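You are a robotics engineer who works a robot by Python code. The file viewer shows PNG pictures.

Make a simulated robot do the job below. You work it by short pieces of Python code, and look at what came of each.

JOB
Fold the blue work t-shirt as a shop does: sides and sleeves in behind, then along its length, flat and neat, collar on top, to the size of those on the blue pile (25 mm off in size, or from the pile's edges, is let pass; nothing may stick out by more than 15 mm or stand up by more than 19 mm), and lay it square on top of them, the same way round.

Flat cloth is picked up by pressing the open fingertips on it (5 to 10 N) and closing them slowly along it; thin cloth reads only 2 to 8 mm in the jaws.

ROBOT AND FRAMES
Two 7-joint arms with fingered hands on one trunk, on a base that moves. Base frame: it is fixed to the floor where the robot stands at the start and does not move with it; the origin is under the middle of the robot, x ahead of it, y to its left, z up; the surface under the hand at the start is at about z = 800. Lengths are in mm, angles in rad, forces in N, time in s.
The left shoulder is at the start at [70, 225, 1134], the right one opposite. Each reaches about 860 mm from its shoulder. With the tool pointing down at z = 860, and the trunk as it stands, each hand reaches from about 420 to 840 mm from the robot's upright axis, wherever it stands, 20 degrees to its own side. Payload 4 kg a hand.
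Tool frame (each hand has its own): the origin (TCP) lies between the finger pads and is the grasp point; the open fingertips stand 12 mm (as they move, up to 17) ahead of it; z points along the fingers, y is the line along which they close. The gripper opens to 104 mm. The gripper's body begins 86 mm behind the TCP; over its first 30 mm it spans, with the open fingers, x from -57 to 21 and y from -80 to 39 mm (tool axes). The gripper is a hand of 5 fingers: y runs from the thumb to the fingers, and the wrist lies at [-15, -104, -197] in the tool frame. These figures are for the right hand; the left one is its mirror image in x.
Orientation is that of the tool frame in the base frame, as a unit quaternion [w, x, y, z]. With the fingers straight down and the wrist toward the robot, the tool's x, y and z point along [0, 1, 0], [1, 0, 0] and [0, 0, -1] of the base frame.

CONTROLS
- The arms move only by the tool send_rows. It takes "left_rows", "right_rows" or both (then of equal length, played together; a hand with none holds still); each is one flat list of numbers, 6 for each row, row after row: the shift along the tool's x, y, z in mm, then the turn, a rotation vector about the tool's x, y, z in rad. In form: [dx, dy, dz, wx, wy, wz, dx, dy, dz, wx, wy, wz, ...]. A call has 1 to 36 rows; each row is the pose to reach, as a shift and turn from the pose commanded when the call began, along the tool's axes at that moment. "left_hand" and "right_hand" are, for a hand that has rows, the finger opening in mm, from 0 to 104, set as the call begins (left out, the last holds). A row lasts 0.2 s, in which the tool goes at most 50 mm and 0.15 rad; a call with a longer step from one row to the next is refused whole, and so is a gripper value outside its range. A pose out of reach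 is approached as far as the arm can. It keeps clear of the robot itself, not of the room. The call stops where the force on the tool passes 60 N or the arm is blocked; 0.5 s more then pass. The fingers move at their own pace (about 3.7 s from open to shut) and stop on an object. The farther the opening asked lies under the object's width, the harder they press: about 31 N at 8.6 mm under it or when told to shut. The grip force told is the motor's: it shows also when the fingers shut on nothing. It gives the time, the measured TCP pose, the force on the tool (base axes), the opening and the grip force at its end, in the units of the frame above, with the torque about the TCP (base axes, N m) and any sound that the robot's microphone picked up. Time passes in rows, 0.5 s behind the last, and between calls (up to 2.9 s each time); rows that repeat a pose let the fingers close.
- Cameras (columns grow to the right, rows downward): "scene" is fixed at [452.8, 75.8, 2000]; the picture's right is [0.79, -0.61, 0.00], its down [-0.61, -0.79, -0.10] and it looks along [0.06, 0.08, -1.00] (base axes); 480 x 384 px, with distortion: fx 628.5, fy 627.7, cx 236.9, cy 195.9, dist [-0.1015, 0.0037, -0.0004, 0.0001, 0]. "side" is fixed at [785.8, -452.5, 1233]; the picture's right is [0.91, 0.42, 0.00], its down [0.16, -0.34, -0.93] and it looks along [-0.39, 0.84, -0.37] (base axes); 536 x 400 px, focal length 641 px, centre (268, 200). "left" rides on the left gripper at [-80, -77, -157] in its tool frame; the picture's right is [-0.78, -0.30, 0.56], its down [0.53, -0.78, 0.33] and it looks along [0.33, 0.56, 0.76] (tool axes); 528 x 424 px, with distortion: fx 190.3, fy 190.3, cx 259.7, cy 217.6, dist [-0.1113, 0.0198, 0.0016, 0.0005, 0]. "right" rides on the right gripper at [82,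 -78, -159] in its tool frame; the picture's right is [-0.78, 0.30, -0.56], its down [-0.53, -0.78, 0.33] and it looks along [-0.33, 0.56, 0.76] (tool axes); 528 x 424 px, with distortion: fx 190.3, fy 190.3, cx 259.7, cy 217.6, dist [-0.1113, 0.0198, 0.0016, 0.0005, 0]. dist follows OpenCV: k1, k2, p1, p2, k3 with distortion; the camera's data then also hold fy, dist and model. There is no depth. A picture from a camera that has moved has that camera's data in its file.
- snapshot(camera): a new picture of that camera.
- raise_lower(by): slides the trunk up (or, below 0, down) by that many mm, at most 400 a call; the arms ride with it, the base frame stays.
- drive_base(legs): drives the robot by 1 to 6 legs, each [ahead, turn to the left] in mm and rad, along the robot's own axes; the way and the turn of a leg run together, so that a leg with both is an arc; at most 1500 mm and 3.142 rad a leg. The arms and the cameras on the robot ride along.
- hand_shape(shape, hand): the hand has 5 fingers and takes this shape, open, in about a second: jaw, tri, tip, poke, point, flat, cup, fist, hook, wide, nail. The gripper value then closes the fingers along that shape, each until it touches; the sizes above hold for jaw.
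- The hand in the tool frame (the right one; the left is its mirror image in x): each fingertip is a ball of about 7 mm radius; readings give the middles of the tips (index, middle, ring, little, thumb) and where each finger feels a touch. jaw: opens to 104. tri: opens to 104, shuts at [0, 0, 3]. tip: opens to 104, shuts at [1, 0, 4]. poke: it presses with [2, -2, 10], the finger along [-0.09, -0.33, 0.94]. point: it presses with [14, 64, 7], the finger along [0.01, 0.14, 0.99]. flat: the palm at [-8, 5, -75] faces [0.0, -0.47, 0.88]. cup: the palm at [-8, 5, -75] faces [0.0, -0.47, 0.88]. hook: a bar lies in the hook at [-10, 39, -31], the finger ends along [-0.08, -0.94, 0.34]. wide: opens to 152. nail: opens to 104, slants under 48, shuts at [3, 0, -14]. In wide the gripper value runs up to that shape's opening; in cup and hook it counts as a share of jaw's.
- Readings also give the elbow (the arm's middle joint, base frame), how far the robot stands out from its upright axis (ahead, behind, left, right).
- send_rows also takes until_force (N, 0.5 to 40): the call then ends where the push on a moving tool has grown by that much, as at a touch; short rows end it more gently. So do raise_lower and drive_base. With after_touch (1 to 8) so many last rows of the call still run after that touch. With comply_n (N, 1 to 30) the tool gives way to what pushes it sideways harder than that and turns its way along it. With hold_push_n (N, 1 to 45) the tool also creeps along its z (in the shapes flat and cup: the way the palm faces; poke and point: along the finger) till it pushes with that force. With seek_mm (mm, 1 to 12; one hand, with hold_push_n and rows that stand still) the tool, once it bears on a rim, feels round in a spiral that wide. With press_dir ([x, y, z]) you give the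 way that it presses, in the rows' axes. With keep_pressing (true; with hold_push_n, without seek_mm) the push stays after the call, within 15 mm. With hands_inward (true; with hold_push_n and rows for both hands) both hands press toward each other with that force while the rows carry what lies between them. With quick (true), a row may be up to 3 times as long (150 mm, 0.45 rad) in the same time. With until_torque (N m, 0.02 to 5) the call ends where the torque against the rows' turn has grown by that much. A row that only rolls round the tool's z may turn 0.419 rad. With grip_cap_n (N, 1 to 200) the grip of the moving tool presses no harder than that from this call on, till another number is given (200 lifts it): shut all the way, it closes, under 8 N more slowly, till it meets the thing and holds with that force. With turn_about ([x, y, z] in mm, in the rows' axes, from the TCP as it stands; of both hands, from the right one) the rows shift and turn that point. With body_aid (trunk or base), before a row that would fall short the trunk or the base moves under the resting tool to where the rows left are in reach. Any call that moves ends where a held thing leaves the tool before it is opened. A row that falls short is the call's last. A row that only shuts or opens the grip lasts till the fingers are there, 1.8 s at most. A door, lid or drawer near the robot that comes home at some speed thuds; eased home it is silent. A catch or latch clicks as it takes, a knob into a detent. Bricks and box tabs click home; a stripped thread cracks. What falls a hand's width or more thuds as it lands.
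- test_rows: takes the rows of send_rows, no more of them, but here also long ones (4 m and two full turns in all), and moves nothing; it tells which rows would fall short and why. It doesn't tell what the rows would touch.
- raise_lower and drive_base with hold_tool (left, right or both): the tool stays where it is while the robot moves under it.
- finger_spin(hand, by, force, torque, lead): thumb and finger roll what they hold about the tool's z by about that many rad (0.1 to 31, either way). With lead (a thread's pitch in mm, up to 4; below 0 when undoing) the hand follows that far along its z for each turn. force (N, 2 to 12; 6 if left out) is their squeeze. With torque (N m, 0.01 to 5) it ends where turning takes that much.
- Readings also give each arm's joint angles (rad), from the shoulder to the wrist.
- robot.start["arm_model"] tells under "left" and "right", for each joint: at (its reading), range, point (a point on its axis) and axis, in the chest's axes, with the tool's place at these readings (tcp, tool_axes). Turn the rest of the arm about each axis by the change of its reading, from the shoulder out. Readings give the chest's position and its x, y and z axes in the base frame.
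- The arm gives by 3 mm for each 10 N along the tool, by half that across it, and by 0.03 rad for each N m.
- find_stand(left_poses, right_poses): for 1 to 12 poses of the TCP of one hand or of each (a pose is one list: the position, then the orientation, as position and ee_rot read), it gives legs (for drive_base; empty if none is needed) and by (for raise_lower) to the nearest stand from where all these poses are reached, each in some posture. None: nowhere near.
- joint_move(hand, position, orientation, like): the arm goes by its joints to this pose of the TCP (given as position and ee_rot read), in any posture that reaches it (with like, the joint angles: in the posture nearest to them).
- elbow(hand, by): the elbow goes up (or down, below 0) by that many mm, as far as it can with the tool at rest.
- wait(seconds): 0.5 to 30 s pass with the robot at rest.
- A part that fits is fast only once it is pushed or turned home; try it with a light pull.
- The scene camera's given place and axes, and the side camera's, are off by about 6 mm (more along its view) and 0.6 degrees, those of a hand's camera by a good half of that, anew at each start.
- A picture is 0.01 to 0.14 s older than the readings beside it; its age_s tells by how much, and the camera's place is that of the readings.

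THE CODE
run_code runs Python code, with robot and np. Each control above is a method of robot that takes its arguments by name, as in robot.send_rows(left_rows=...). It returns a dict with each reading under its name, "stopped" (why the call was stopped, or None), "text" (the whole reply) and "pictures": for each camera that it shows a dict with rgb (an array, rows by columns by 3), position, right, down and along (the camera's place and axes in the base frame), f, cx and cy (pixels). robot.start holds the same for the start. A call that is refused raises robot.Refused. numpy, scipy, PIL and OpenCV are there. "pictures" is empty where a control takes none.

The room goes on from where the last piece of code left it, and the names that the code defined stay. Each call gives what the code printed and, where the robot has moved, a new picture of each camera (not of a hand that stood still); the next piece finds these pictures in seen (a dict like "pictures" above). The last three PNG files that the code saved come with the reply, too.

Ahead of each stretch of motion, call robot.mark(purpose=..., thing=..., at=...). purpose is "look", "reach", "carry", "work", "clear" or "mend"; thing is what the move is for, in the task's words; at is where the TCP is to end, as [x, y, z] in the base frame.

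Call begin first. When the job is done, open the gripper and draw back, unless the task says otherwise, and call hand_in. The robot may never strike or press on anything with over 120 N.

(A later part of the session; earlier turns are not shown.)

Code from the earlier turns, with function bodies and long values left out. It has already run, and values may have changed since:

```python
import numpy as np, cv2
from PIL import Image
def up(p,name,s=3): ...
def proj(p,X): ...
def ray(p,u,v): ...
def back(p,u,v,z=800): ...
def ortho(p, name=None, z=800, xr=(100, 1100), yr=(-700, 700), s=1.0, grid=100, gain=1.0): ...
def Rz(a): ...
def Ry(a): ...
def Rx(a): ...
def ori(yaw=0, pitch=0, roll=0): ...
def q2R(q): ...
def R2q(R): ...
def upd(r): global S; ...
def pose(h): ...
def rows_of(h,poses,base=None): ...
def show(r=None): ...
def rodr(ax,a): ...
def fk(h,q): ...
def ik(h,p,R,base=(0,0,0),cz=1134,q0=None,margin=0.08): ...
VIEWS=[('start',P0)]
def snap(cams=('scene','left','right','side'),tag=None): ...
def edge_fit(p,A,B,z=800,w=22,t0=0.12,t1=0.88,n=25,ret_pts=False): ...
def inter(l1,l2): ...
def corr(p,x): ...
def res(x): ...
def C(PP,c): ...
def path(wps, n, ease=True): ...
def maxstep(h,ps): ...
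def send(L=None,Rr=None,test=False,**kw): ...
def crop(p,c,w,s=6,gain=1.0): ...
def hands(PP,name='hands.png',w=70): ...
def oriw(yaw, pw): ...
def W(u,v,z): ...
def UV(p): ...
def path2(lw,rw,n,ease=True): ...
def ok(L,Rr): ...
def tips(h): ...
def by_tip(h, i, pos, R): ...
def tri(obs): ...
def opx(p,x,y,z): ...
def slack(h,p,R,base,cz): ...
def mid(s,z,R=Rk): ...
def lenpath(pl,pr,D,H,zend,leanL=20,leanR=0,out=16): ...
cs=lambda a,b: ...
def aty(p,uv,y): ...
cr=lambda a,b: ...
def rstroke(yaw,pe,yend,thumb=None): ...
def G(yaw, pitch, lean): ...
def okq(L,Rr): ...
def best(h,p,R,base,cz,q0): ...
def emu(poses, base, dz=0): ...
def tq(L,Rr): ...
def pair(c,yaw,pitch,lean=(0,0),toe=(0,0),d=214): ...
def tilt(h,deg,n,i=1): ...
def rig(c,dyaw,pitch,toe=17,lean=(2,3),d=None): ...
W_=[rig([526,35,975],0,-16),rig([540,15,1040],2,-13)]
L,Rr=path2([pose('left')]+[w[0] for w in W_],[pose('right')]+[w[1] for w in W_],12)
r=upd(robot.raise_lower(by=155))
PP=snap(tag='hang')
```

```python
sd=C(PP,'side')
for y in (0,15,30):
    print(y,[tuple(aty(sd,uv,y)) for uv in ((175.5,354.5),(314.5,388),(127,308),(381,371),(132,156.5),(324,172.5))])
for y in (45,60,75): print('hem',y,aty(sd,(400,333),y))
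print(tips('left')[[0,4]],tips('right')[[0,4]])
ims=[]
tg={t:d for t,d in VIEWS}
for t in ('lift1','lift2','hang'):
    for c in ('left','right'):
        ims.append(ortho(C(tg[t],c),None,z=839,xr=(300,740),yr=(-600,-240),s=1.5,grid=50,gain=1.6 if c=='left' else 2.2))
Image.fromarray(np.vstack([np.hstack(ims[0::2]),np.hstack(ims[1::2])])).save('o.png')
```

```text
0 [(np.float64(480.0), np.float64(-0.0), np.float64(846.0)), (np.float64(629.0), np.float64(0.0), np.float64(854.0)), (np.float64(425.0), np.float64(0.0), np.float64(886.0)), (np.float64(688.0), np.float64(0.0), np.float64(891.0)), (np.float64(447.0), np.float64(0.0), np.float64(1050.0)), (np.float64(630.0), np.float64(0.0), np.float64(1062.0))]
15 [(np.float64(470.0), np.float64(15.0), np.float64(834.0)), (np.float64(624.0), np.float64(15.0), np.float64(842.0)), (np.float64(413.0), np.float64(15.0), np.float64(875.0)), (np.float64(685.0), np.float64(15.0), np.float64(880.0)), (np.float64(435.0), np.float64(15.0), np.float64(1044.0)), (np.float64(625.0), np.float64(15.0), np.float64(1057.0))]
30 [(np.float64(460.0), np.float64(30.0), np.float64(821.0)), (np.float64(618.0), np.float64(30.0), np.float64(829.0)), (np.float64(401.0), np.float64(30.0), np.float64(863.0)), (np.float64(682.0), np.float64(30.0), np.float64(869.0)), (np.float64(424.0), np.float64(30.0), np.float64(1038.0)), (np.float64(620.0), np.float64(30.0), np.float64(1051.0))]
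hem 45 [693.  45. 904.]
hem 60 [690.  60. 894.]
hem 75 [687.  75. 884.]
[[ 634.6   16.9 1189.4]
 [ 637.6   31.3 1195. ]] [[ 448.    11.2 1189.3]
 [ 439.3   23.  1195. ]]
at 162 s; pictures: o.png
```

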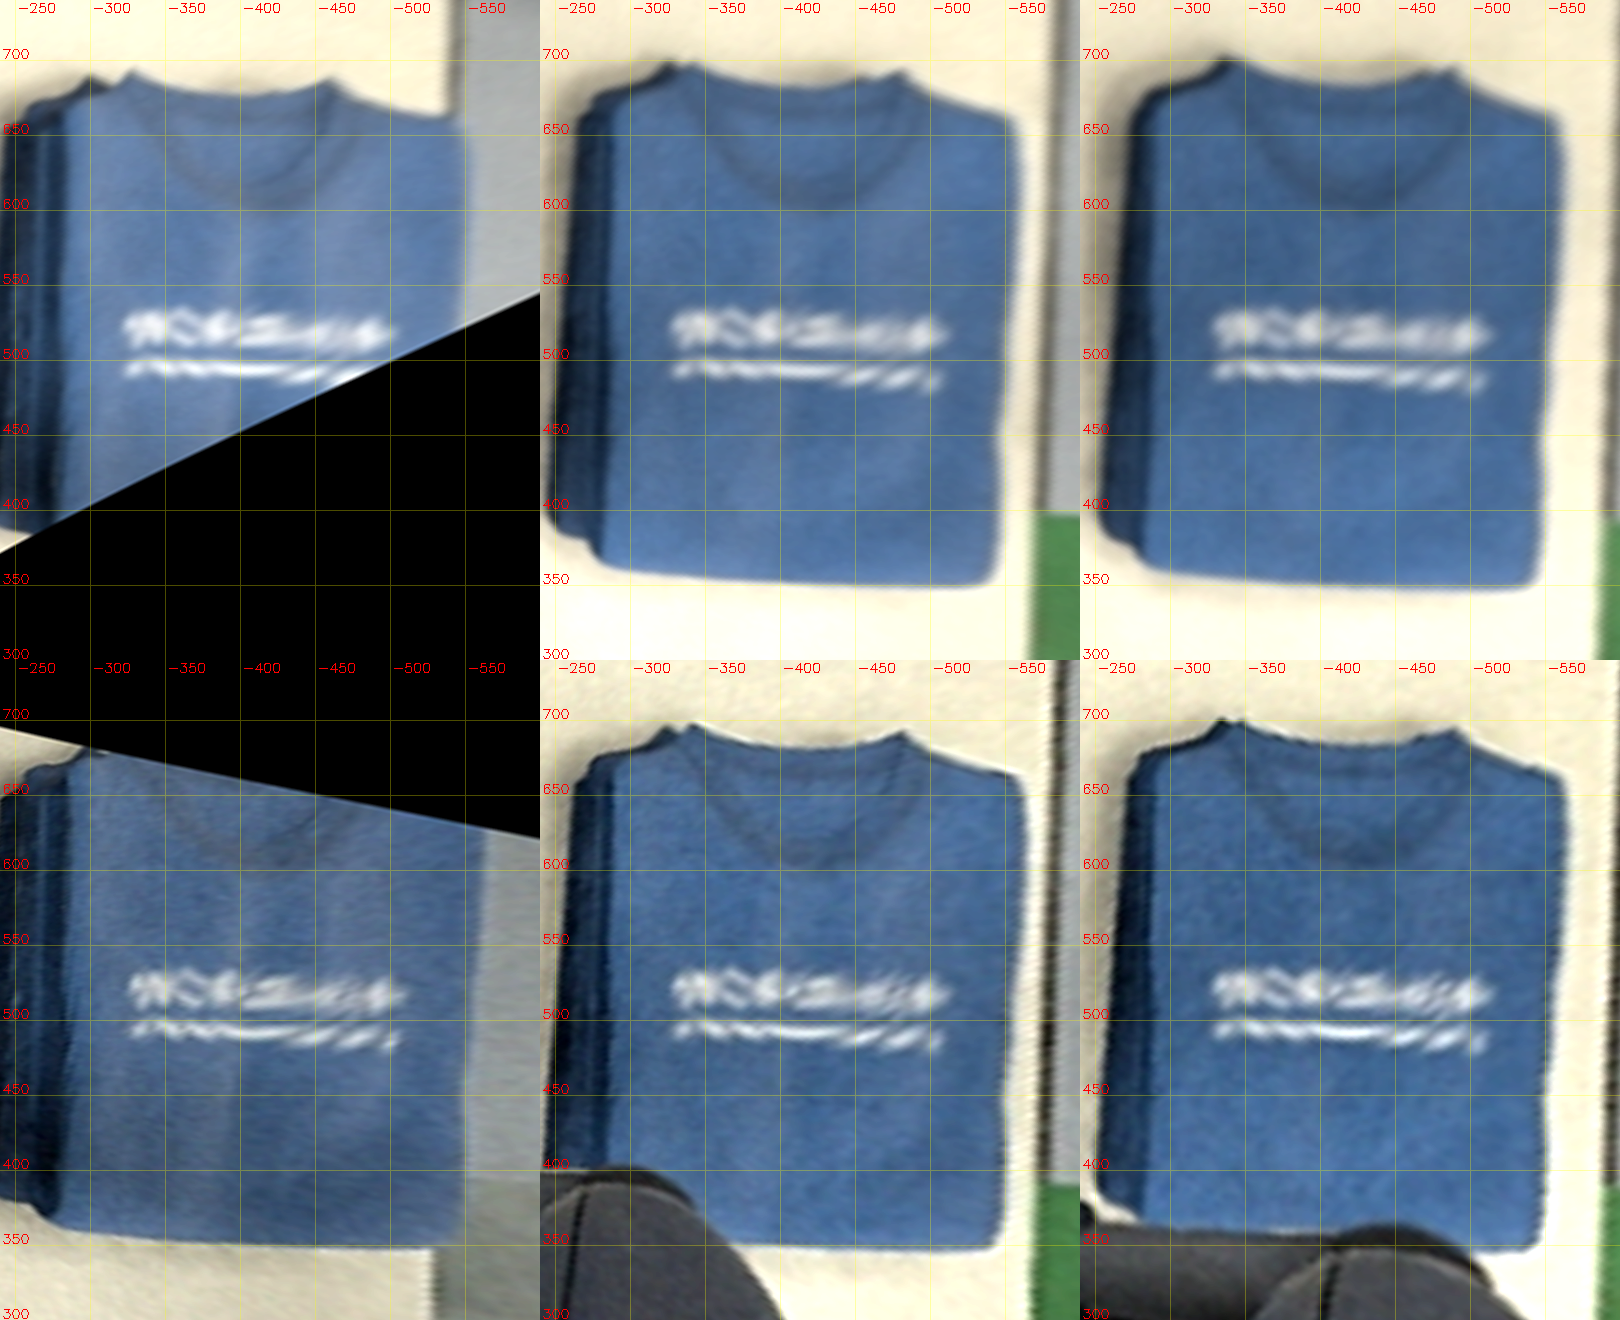

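```python
a=ortho(C(PP,'right'),None,z=0,xr=(-1000,700),yr=(-1500,600),s=0.4,grid=200,gain=2.2)
b=ortho(C(PP,'left'),None,z=0,xr=(-1000,700),yr=(-1500,600),s=0.4,grid=200,gain=1.6)
Image.fromarray(np.vstack([a,b])).save('o.png')
up(PP['right'],'r.png',3)
```

```text
at 162 s; pictures: o.png, r.png
```

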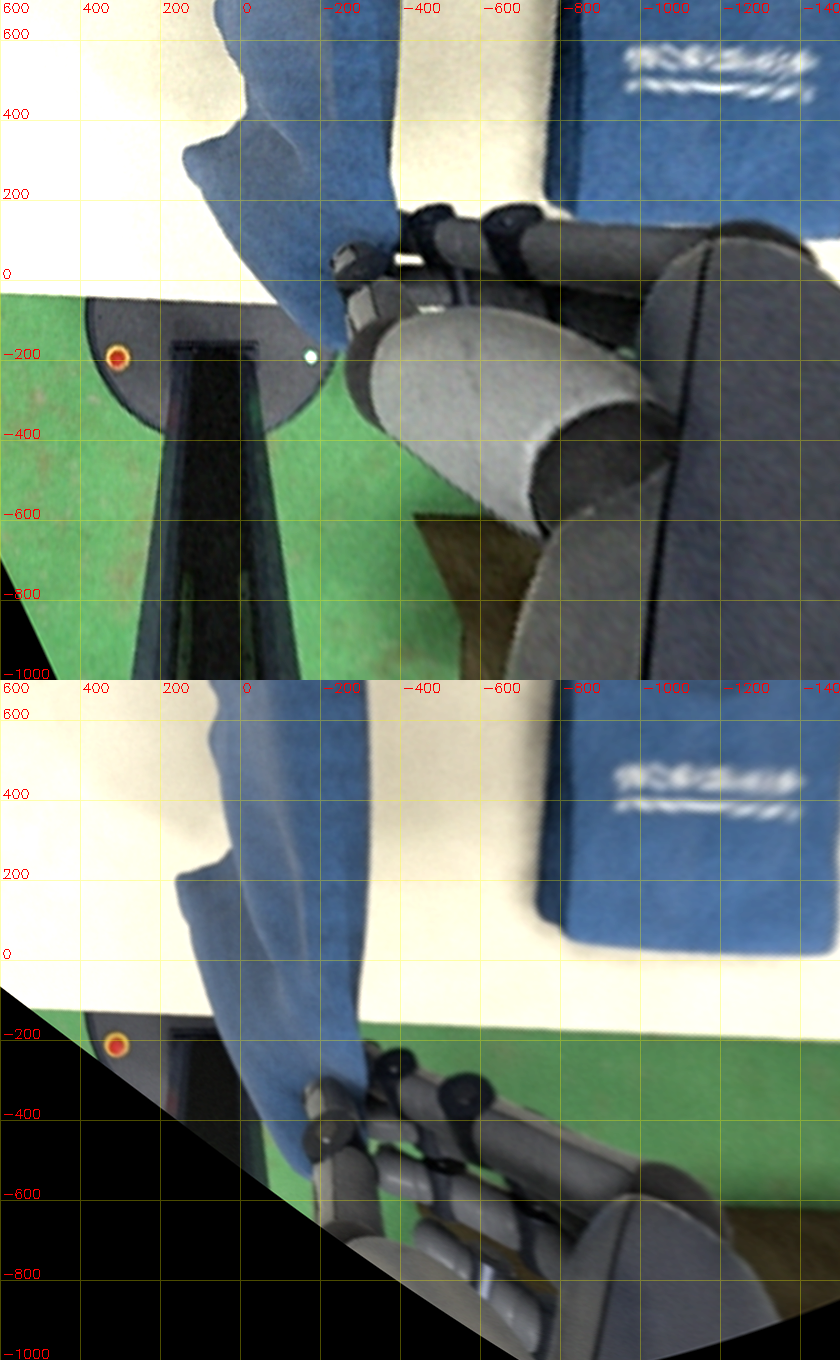

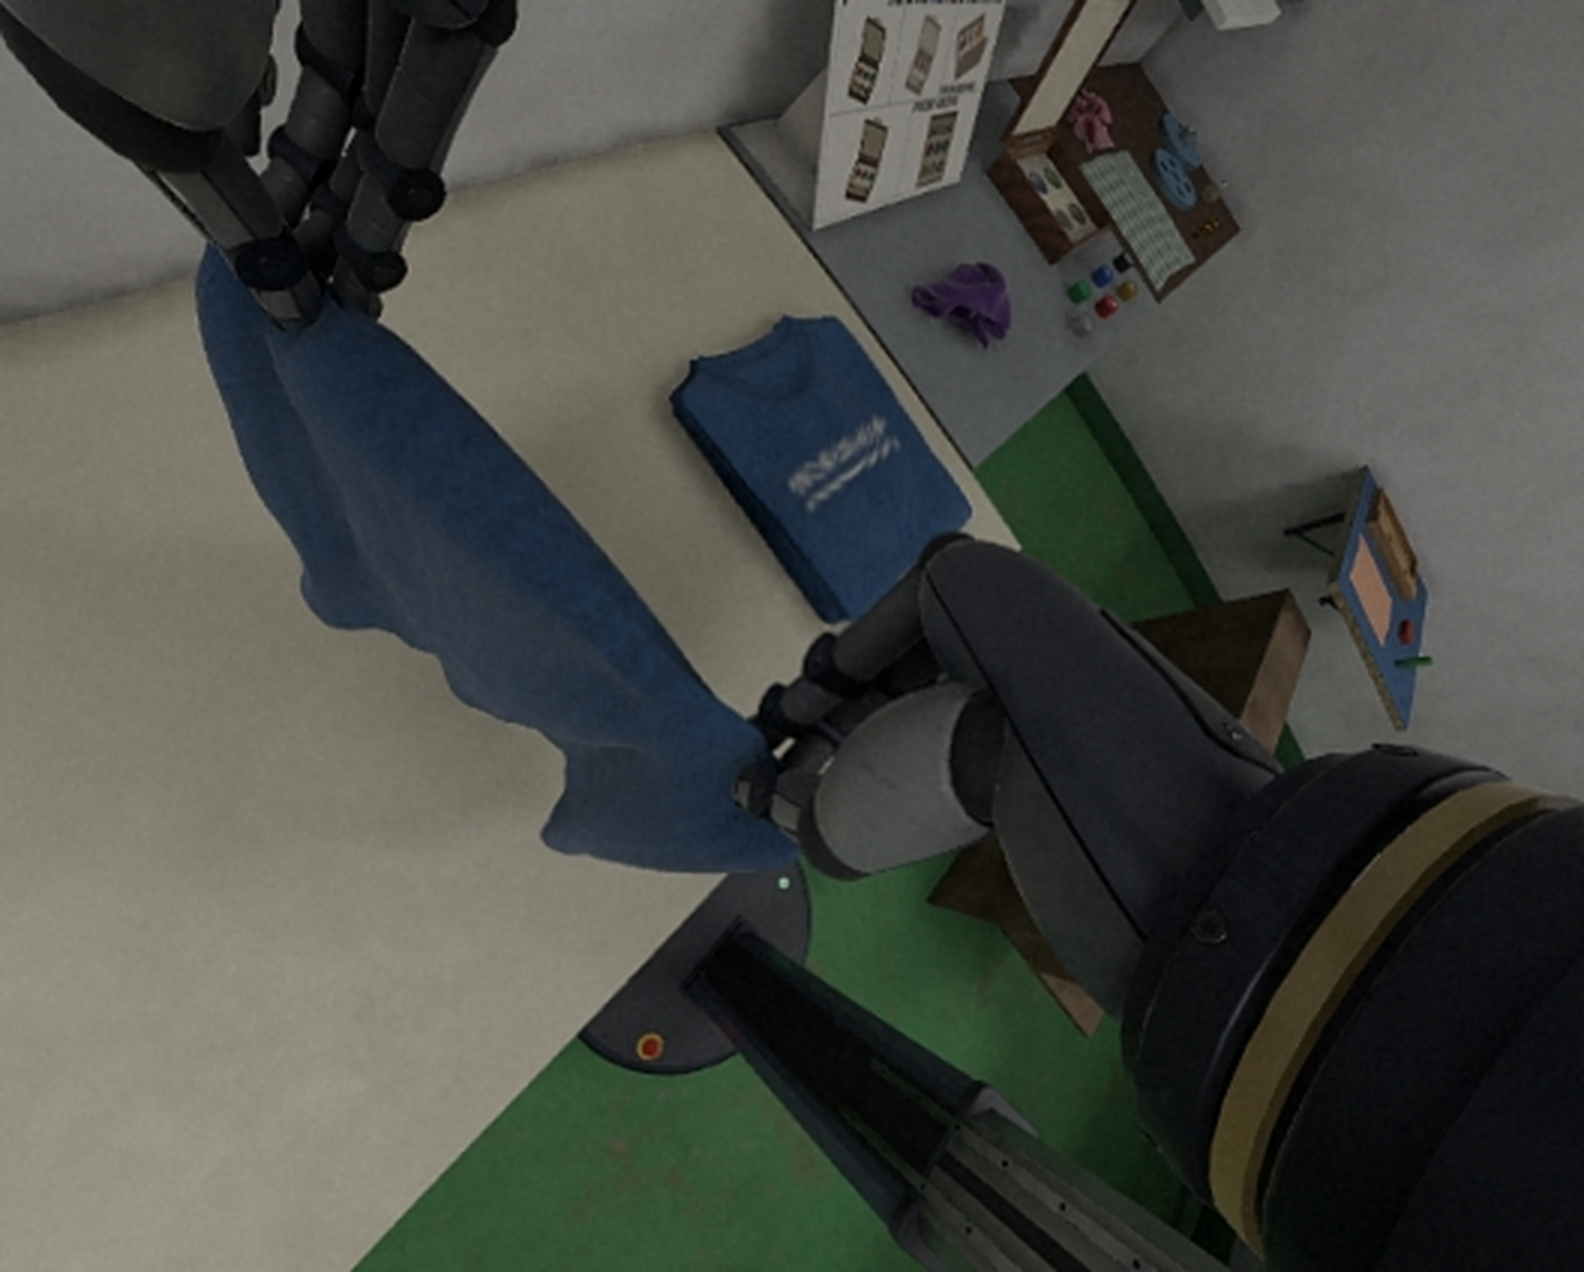

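```python
robot.mark(purpose='carry',thing='folded blue t-shirt',at=[530,-240,1225])
W_=[rig([530,35,1212],45,3),rig([530,69,1225],89,16)]
L,Rr=path2([pose('left')]+[w[0] for w in W_],[pose('right')]+[w[1] for w in W_],22)
# keep the two hands a fixed distance apart all the way
t=np.arange(1,23)/22; t=0.4*t+0.6*(t*t*(3-2*t))
pl,_=pose('left'); pr,_=pose('right'); c1=(pl+pr)/2
PQ=[rig(c1+(np.array([530,69,1225])-c1)*a,2+87*a,-13+29*a) for a in t]
L=[p[0] for p in PQ]; Rr=[p[1] for p in PQ]
if ok(L,Rr):
    r=send(L,Rr)
    PP=snap(tag='turned')
    up(PP['side'],'side1.png',2)
```

```text
['every row is in reach'] [(np.float64(12.0), 0.094), (np.float64(7.1), 0.094)]
stopped: None t 166.4 base [17.7, 69.3, -0.002] chest [19.7, 68.4, 1439.5]
left [532.0, 169.4, 1226.4] ypr [-2.  16.2 -2.1] F [0.1, -0.5, 0.3] w 0.0 gf 31.1 elbow [318.0, 491.0, 1304.0]
right [526.7, -30.5, 1226.2] ypr [14.8 16.1  2.8] F [-1.6, -0.1, -1.0] w 0.0 gf 31.2 elbow [328.0, -375.0, 1505.0]
at 167 s; pictures: scene, right, left, side, side1.png
```

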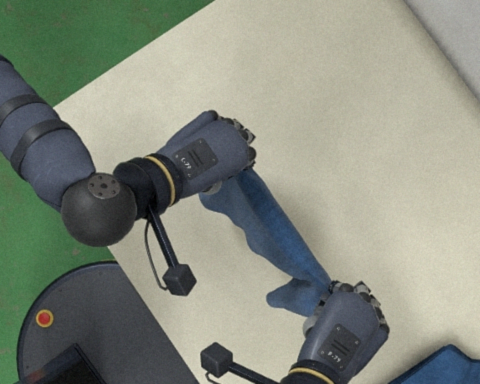

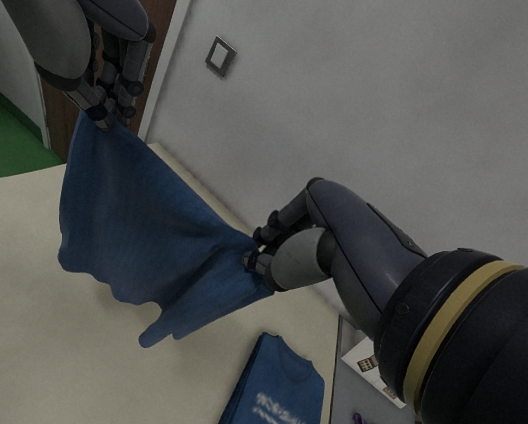

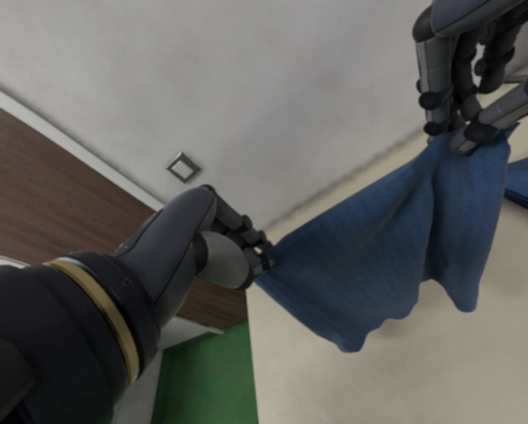

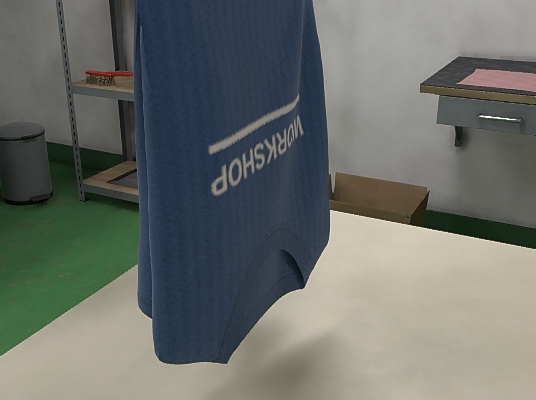

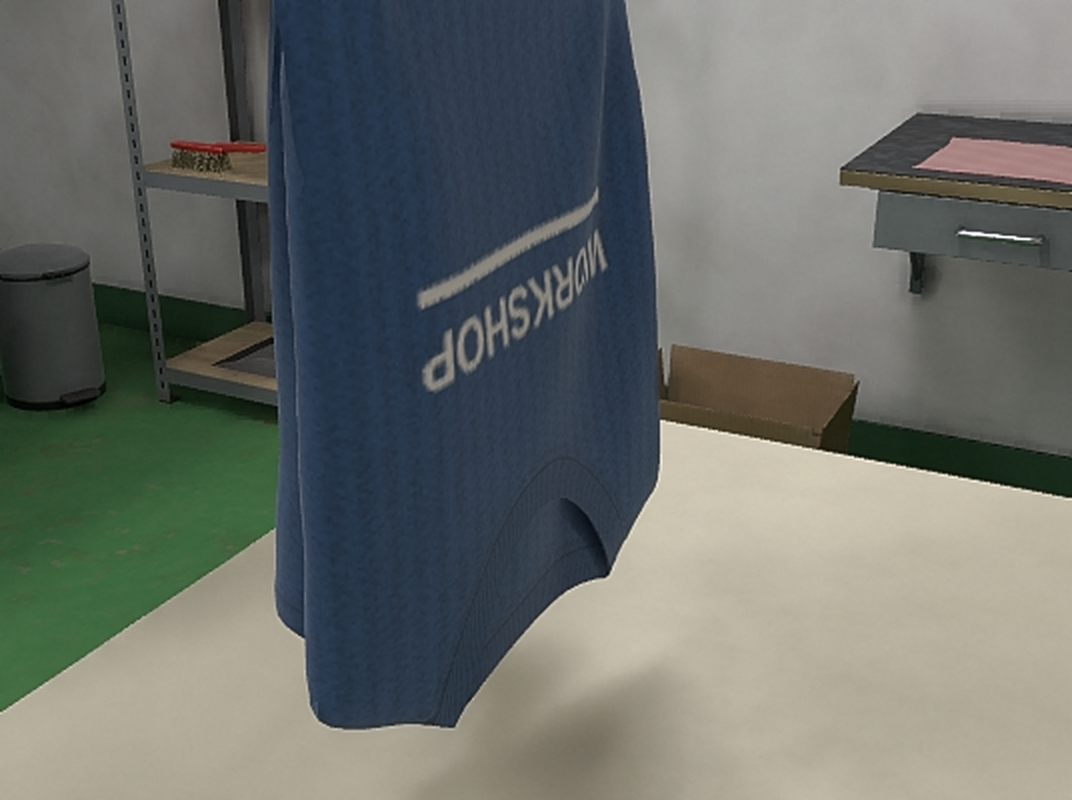

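```python
Image.fromarray(np.hstack([crop(PP['left'],(390,240),135,3,1.8),crop(PP['right'],(170,235),135,3,2.6)])).save('x.png')
a=ortho(C(PP,'scene'),None,z=925,xr=(400,620),yr=(-130,260),s=2,grid=50,gain=1.6)
b=ortho(C(PP,'left'),None,z=925,xr=(400,620),yr=(-130,260),s=2,grid=50,gain=1.6)
c=ortho(C(PP,'right'),None,z=925,xr=(400,620),yr=(-130,260),s=2,grid=50,gain=2.4)
Image.fromarray(np.vstack([a,b,c])).save('o.png')
```

```text
at 167 s; pictures: x.png, o.png
```

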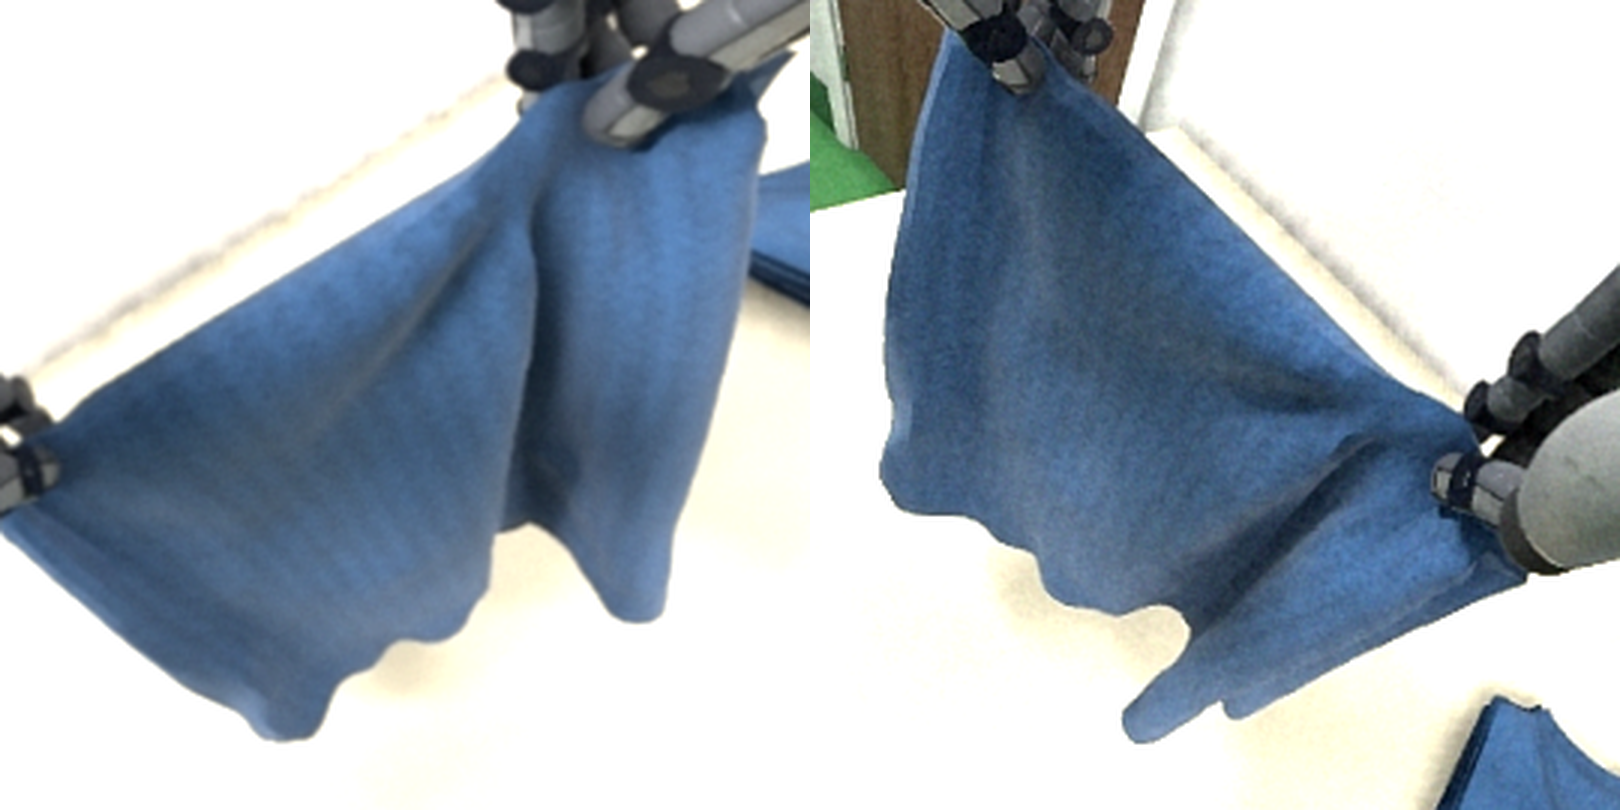

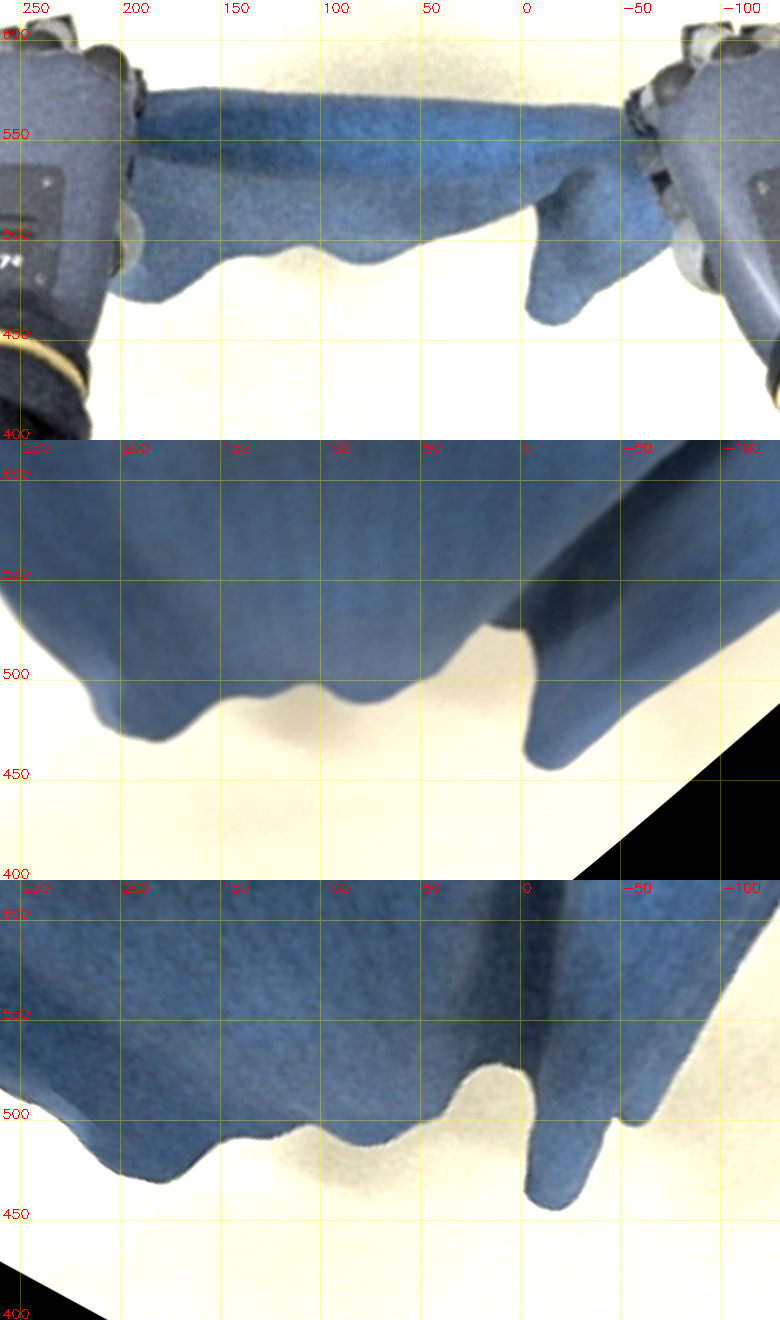

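```python
robot.mark(purpose='carry',thing='folded blue t-shirt',at=[527,-36,1226])
print(np.linalg.norm(tips('left')[4]-tips('right')[4]))
a,b=rig([530,68,1226],89,14,toe=17,lean=(0,-1),d=209)
L,Rr=path2([pose('left'),a],[pose('right'),b],4)
L+=L[-1:]*2; Rr+=Rr[-1:]*2
def hemview(PP,z=925,xr=(400,620),yr=(-130,260)):
    Image.fromarray(np.hstack([crop(PP['left'],(390,240),135,3,1.8),crop(PP['right'],(170,235),135,3,2.6)])).save('x.png')
    b=ortho(C(PP,'left'),None,z=z,xr=xr,yr=yr,s=2,grid=50,gain=1.6)
    c=ortho(C(PP,'right'),None,z=z,xr=xr,yr=yr,s=2,grid=50,gain=2.4)
    Image.fromarray(np.vstack([b,c])).save('o.png')
if ok(L,Rr):
    r=send(L,Rr); print(r.get('left_mean force'),r.get('right_mean force'))
    print(np.linalg.norm(tips('left')[4]-tips('right')[4]))
    PP=snap(tag='spread'); hemview(PP)
```

```text
196.2949056903923
['every row is in reach'] [(np.float64(0.9), 0.016), (np.float64(1.8), 0.023)]
stopped: None t 168.5 base [17.7, 69.3, -0.002] chest [19.9, 68.8, 1440.6]
left [533.0, 171.8, 1225.3] ypr [-2.2 14.  -0.1] F [-0.3, -0.4, 0.1] w 0.0 gf 31.0 elbow [324.0, 486.0, 1308.0]
right [527.5, -35.8, 1226.3] ypr [15.4 14.  -0.9] F [-0.6, 2.4, -0.2] w 0.0 gf 31.1 elbow [333.0, -366.1, 1519.0]
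[-0.35, -0.4, 0.04] [-0.61, 2.18, -0.3]
204.39261239095703
at 169 s; pictures: scene, right, side, x.png, o.png
```

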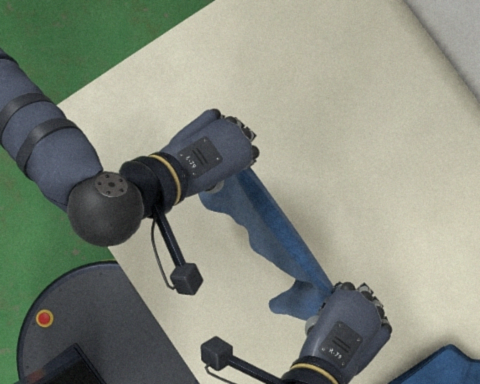

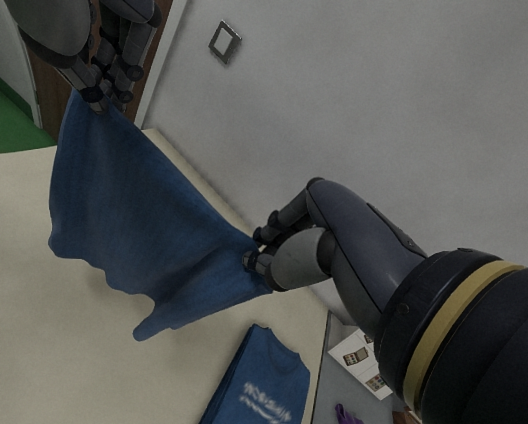

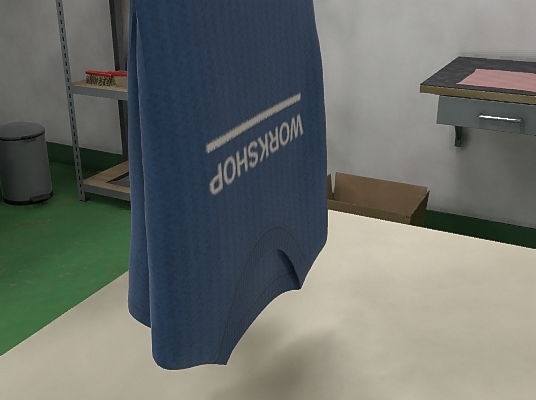

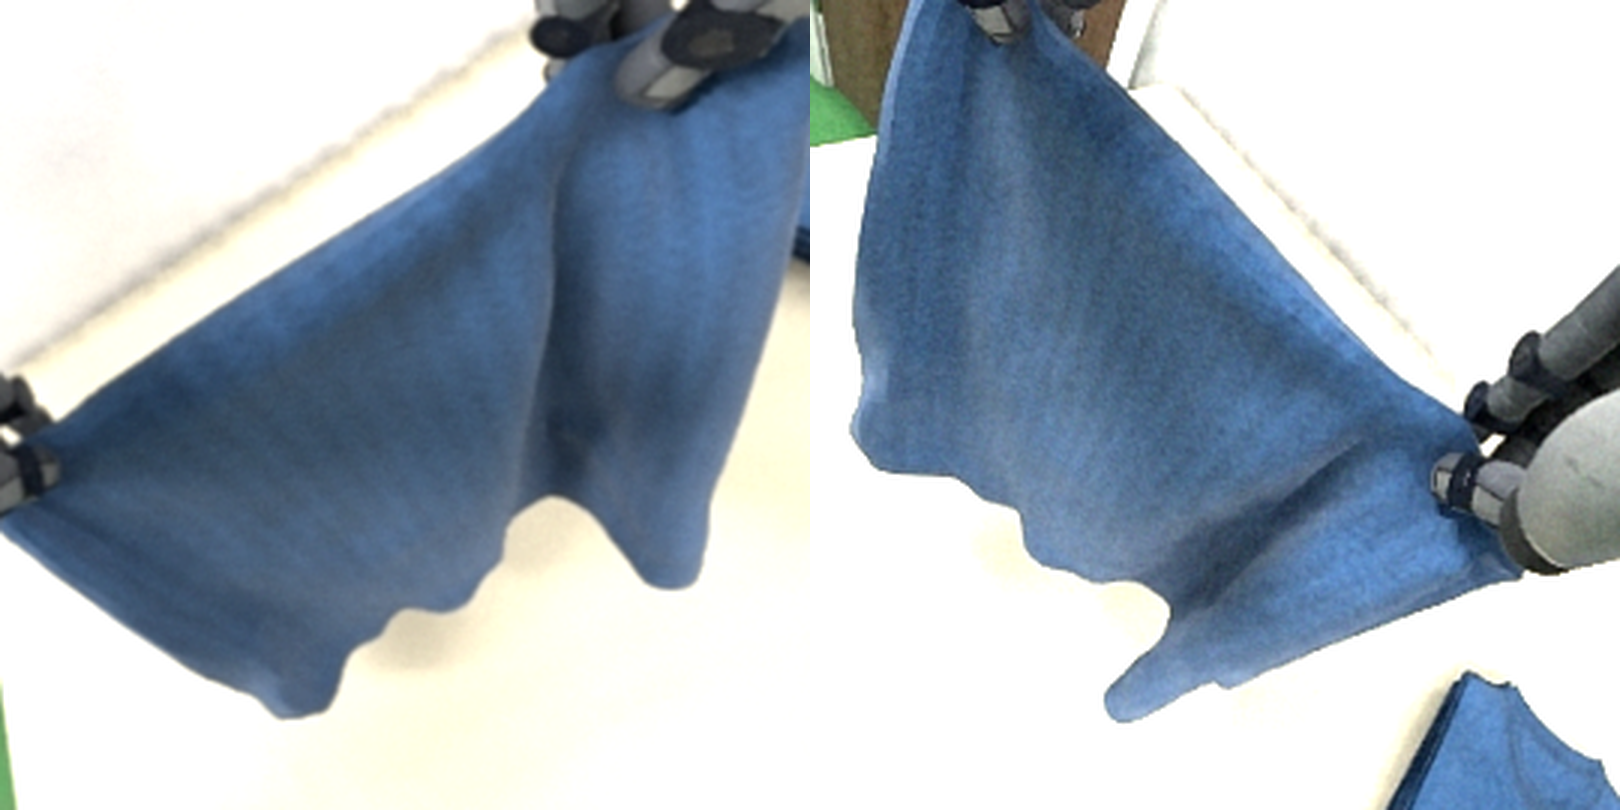

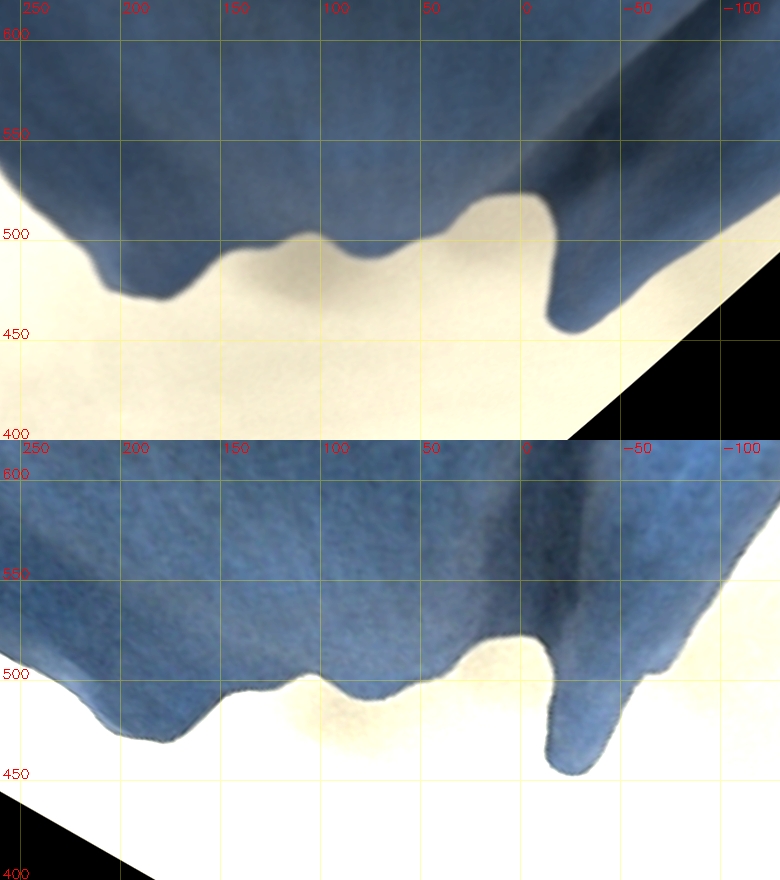

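```python
a,b=rig([530,68,1226],89,-2,toe=36,lean=(0,-1),d=210)
L,Rr=path2([pose('left'),a],[pose('right'),b],7)
L+=L[-1:]*2; Rr+=Rr[-1:]*2
if ok(L,Rr):
    r=send(L,Rr); print(r.get('left_mean force'),r.get('right_mean force'))
    print(np.linalg.norm(tips('left')[4]-tips('right')[4]))
    PP=snap(tag='spread2'); hemview(PP)
```

```text
['every row is in reach'] [(np.float64(0.3), 0.05), (np.float64(0.2), 0.076)]
stopped: None t 171.2 base [17.7, 69.3, -0.002] chest [19.8, 68.8, 1440.1]
left [532.9, 173.3, 1226.6] ypr [-1.9 -2.   0. ] F [-1.3, -3.7, -0.2] w 0.0 gf 31.2 elbow [343.0, 468.0, 1321.0]
right [527.6, -37.3, 1225.5] ypr [34.  -1.8 -1.1] F [-2.9, 2.9, -0.4] w 0.0 gf 30.8 elbow [328.0, -363.0, 1540.0]
[-0.45, -3.4, -0.04] [-3.08, 3.09, -0.33]
211.47579057660477
at 172 s; pictures: scene, right, left, side, x.png, o.png
```

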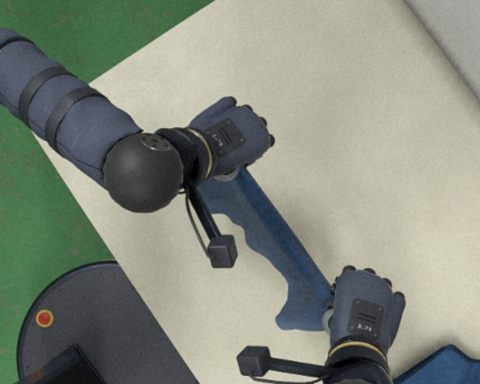

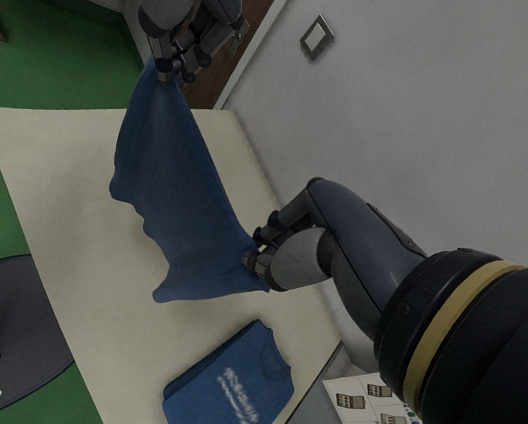

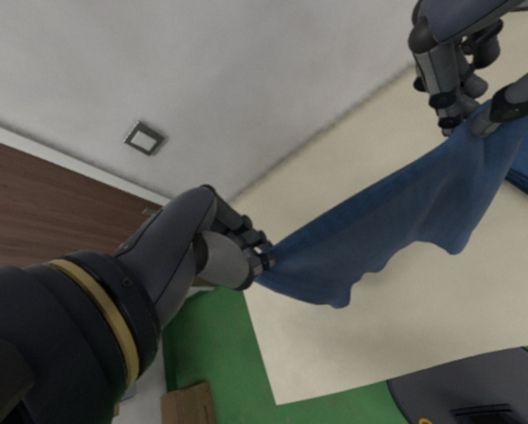

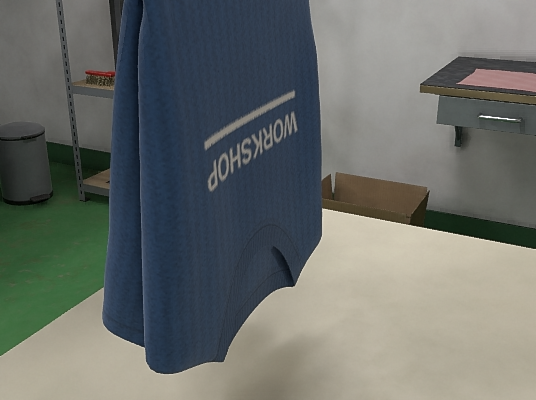

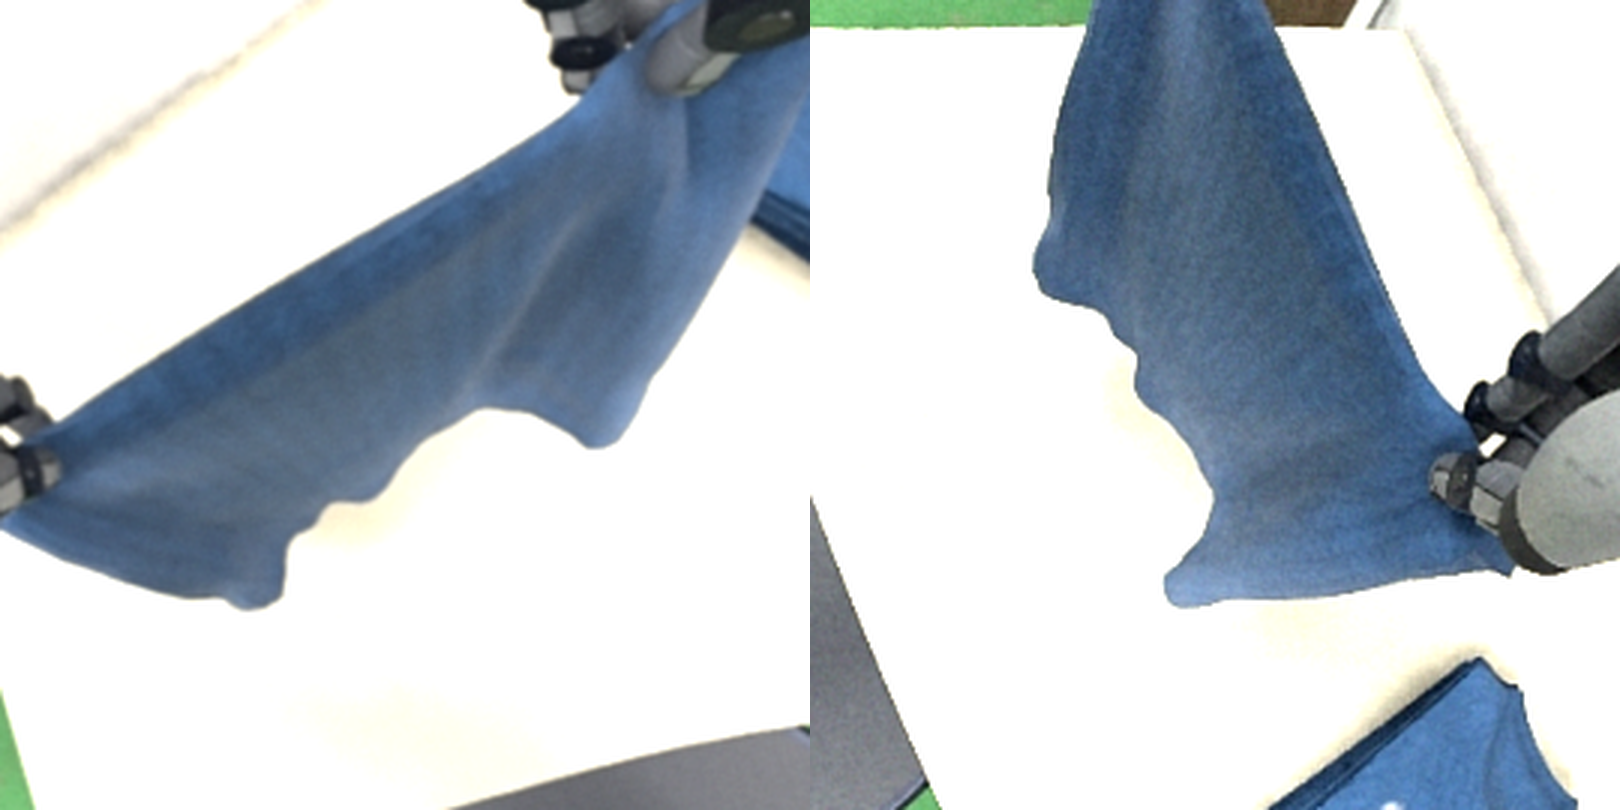

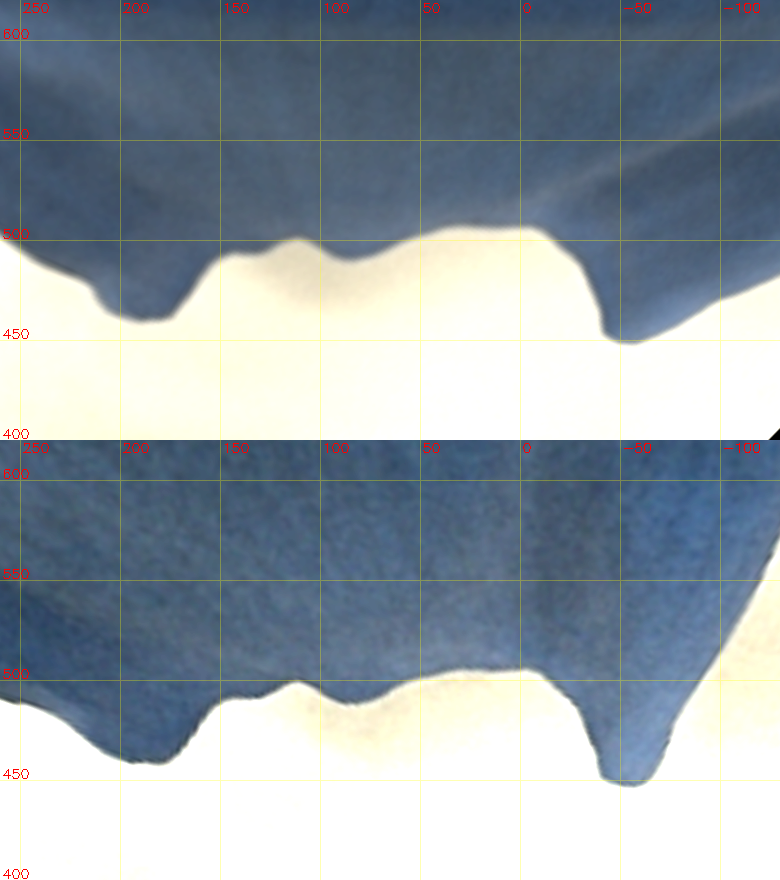

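```python
robot.mark(purpose='carry',thing='folded blue t-shirt',at=[533,-250,1226])
r=upd(robot.drive_base(legs=[[0,-1.569],[420,0],[0,1.545]])); show(r)
print(r['text'][:300])
PP=snap(tag='driven')
hemview(PP,xr=(400,620),yr=(-560,-170))
```

```text
stopped: None t 182.4 base [15.2, -356.1, -0.018] chest [15.8, -352.1, 1440.1]
left [530.3, -258.1, 1226.5] ypr [-3.2 -2.2 -0.1] F [-1.5, -2.4, -1.8] w 0.0 gf 30.8 elbow [347.0, 41.0, 1320.0]
right [520.8, -468.4, 1225.7] ypr [32.9 -1.9 -1. ] F [-1.0, 1.3, -0.6] w 0.0 gf 31.1 elbow [315.0, -790.0, 1539.0]
time_s: 182.4
left_position: [530.3, -258.1, 1226.5]
left_ee_rot: [-0.013, 0.726, 0.687, -0.014]
left_wrist_force: [-1.5, -2.4, -1.8]
left_ft_torque: [0.09, -0.15, 0.16]
left_grip_width: 0.0
left_grip_force: 30.8
left_shape: jaw
left_fingertips: [[-5.5, 4.2, 3.4], [11.6, 0.4, 4.1], [28.0, 0.0, -0.1]
at 184 s; pictures: scene, right, left, side, x.png, o.png
```

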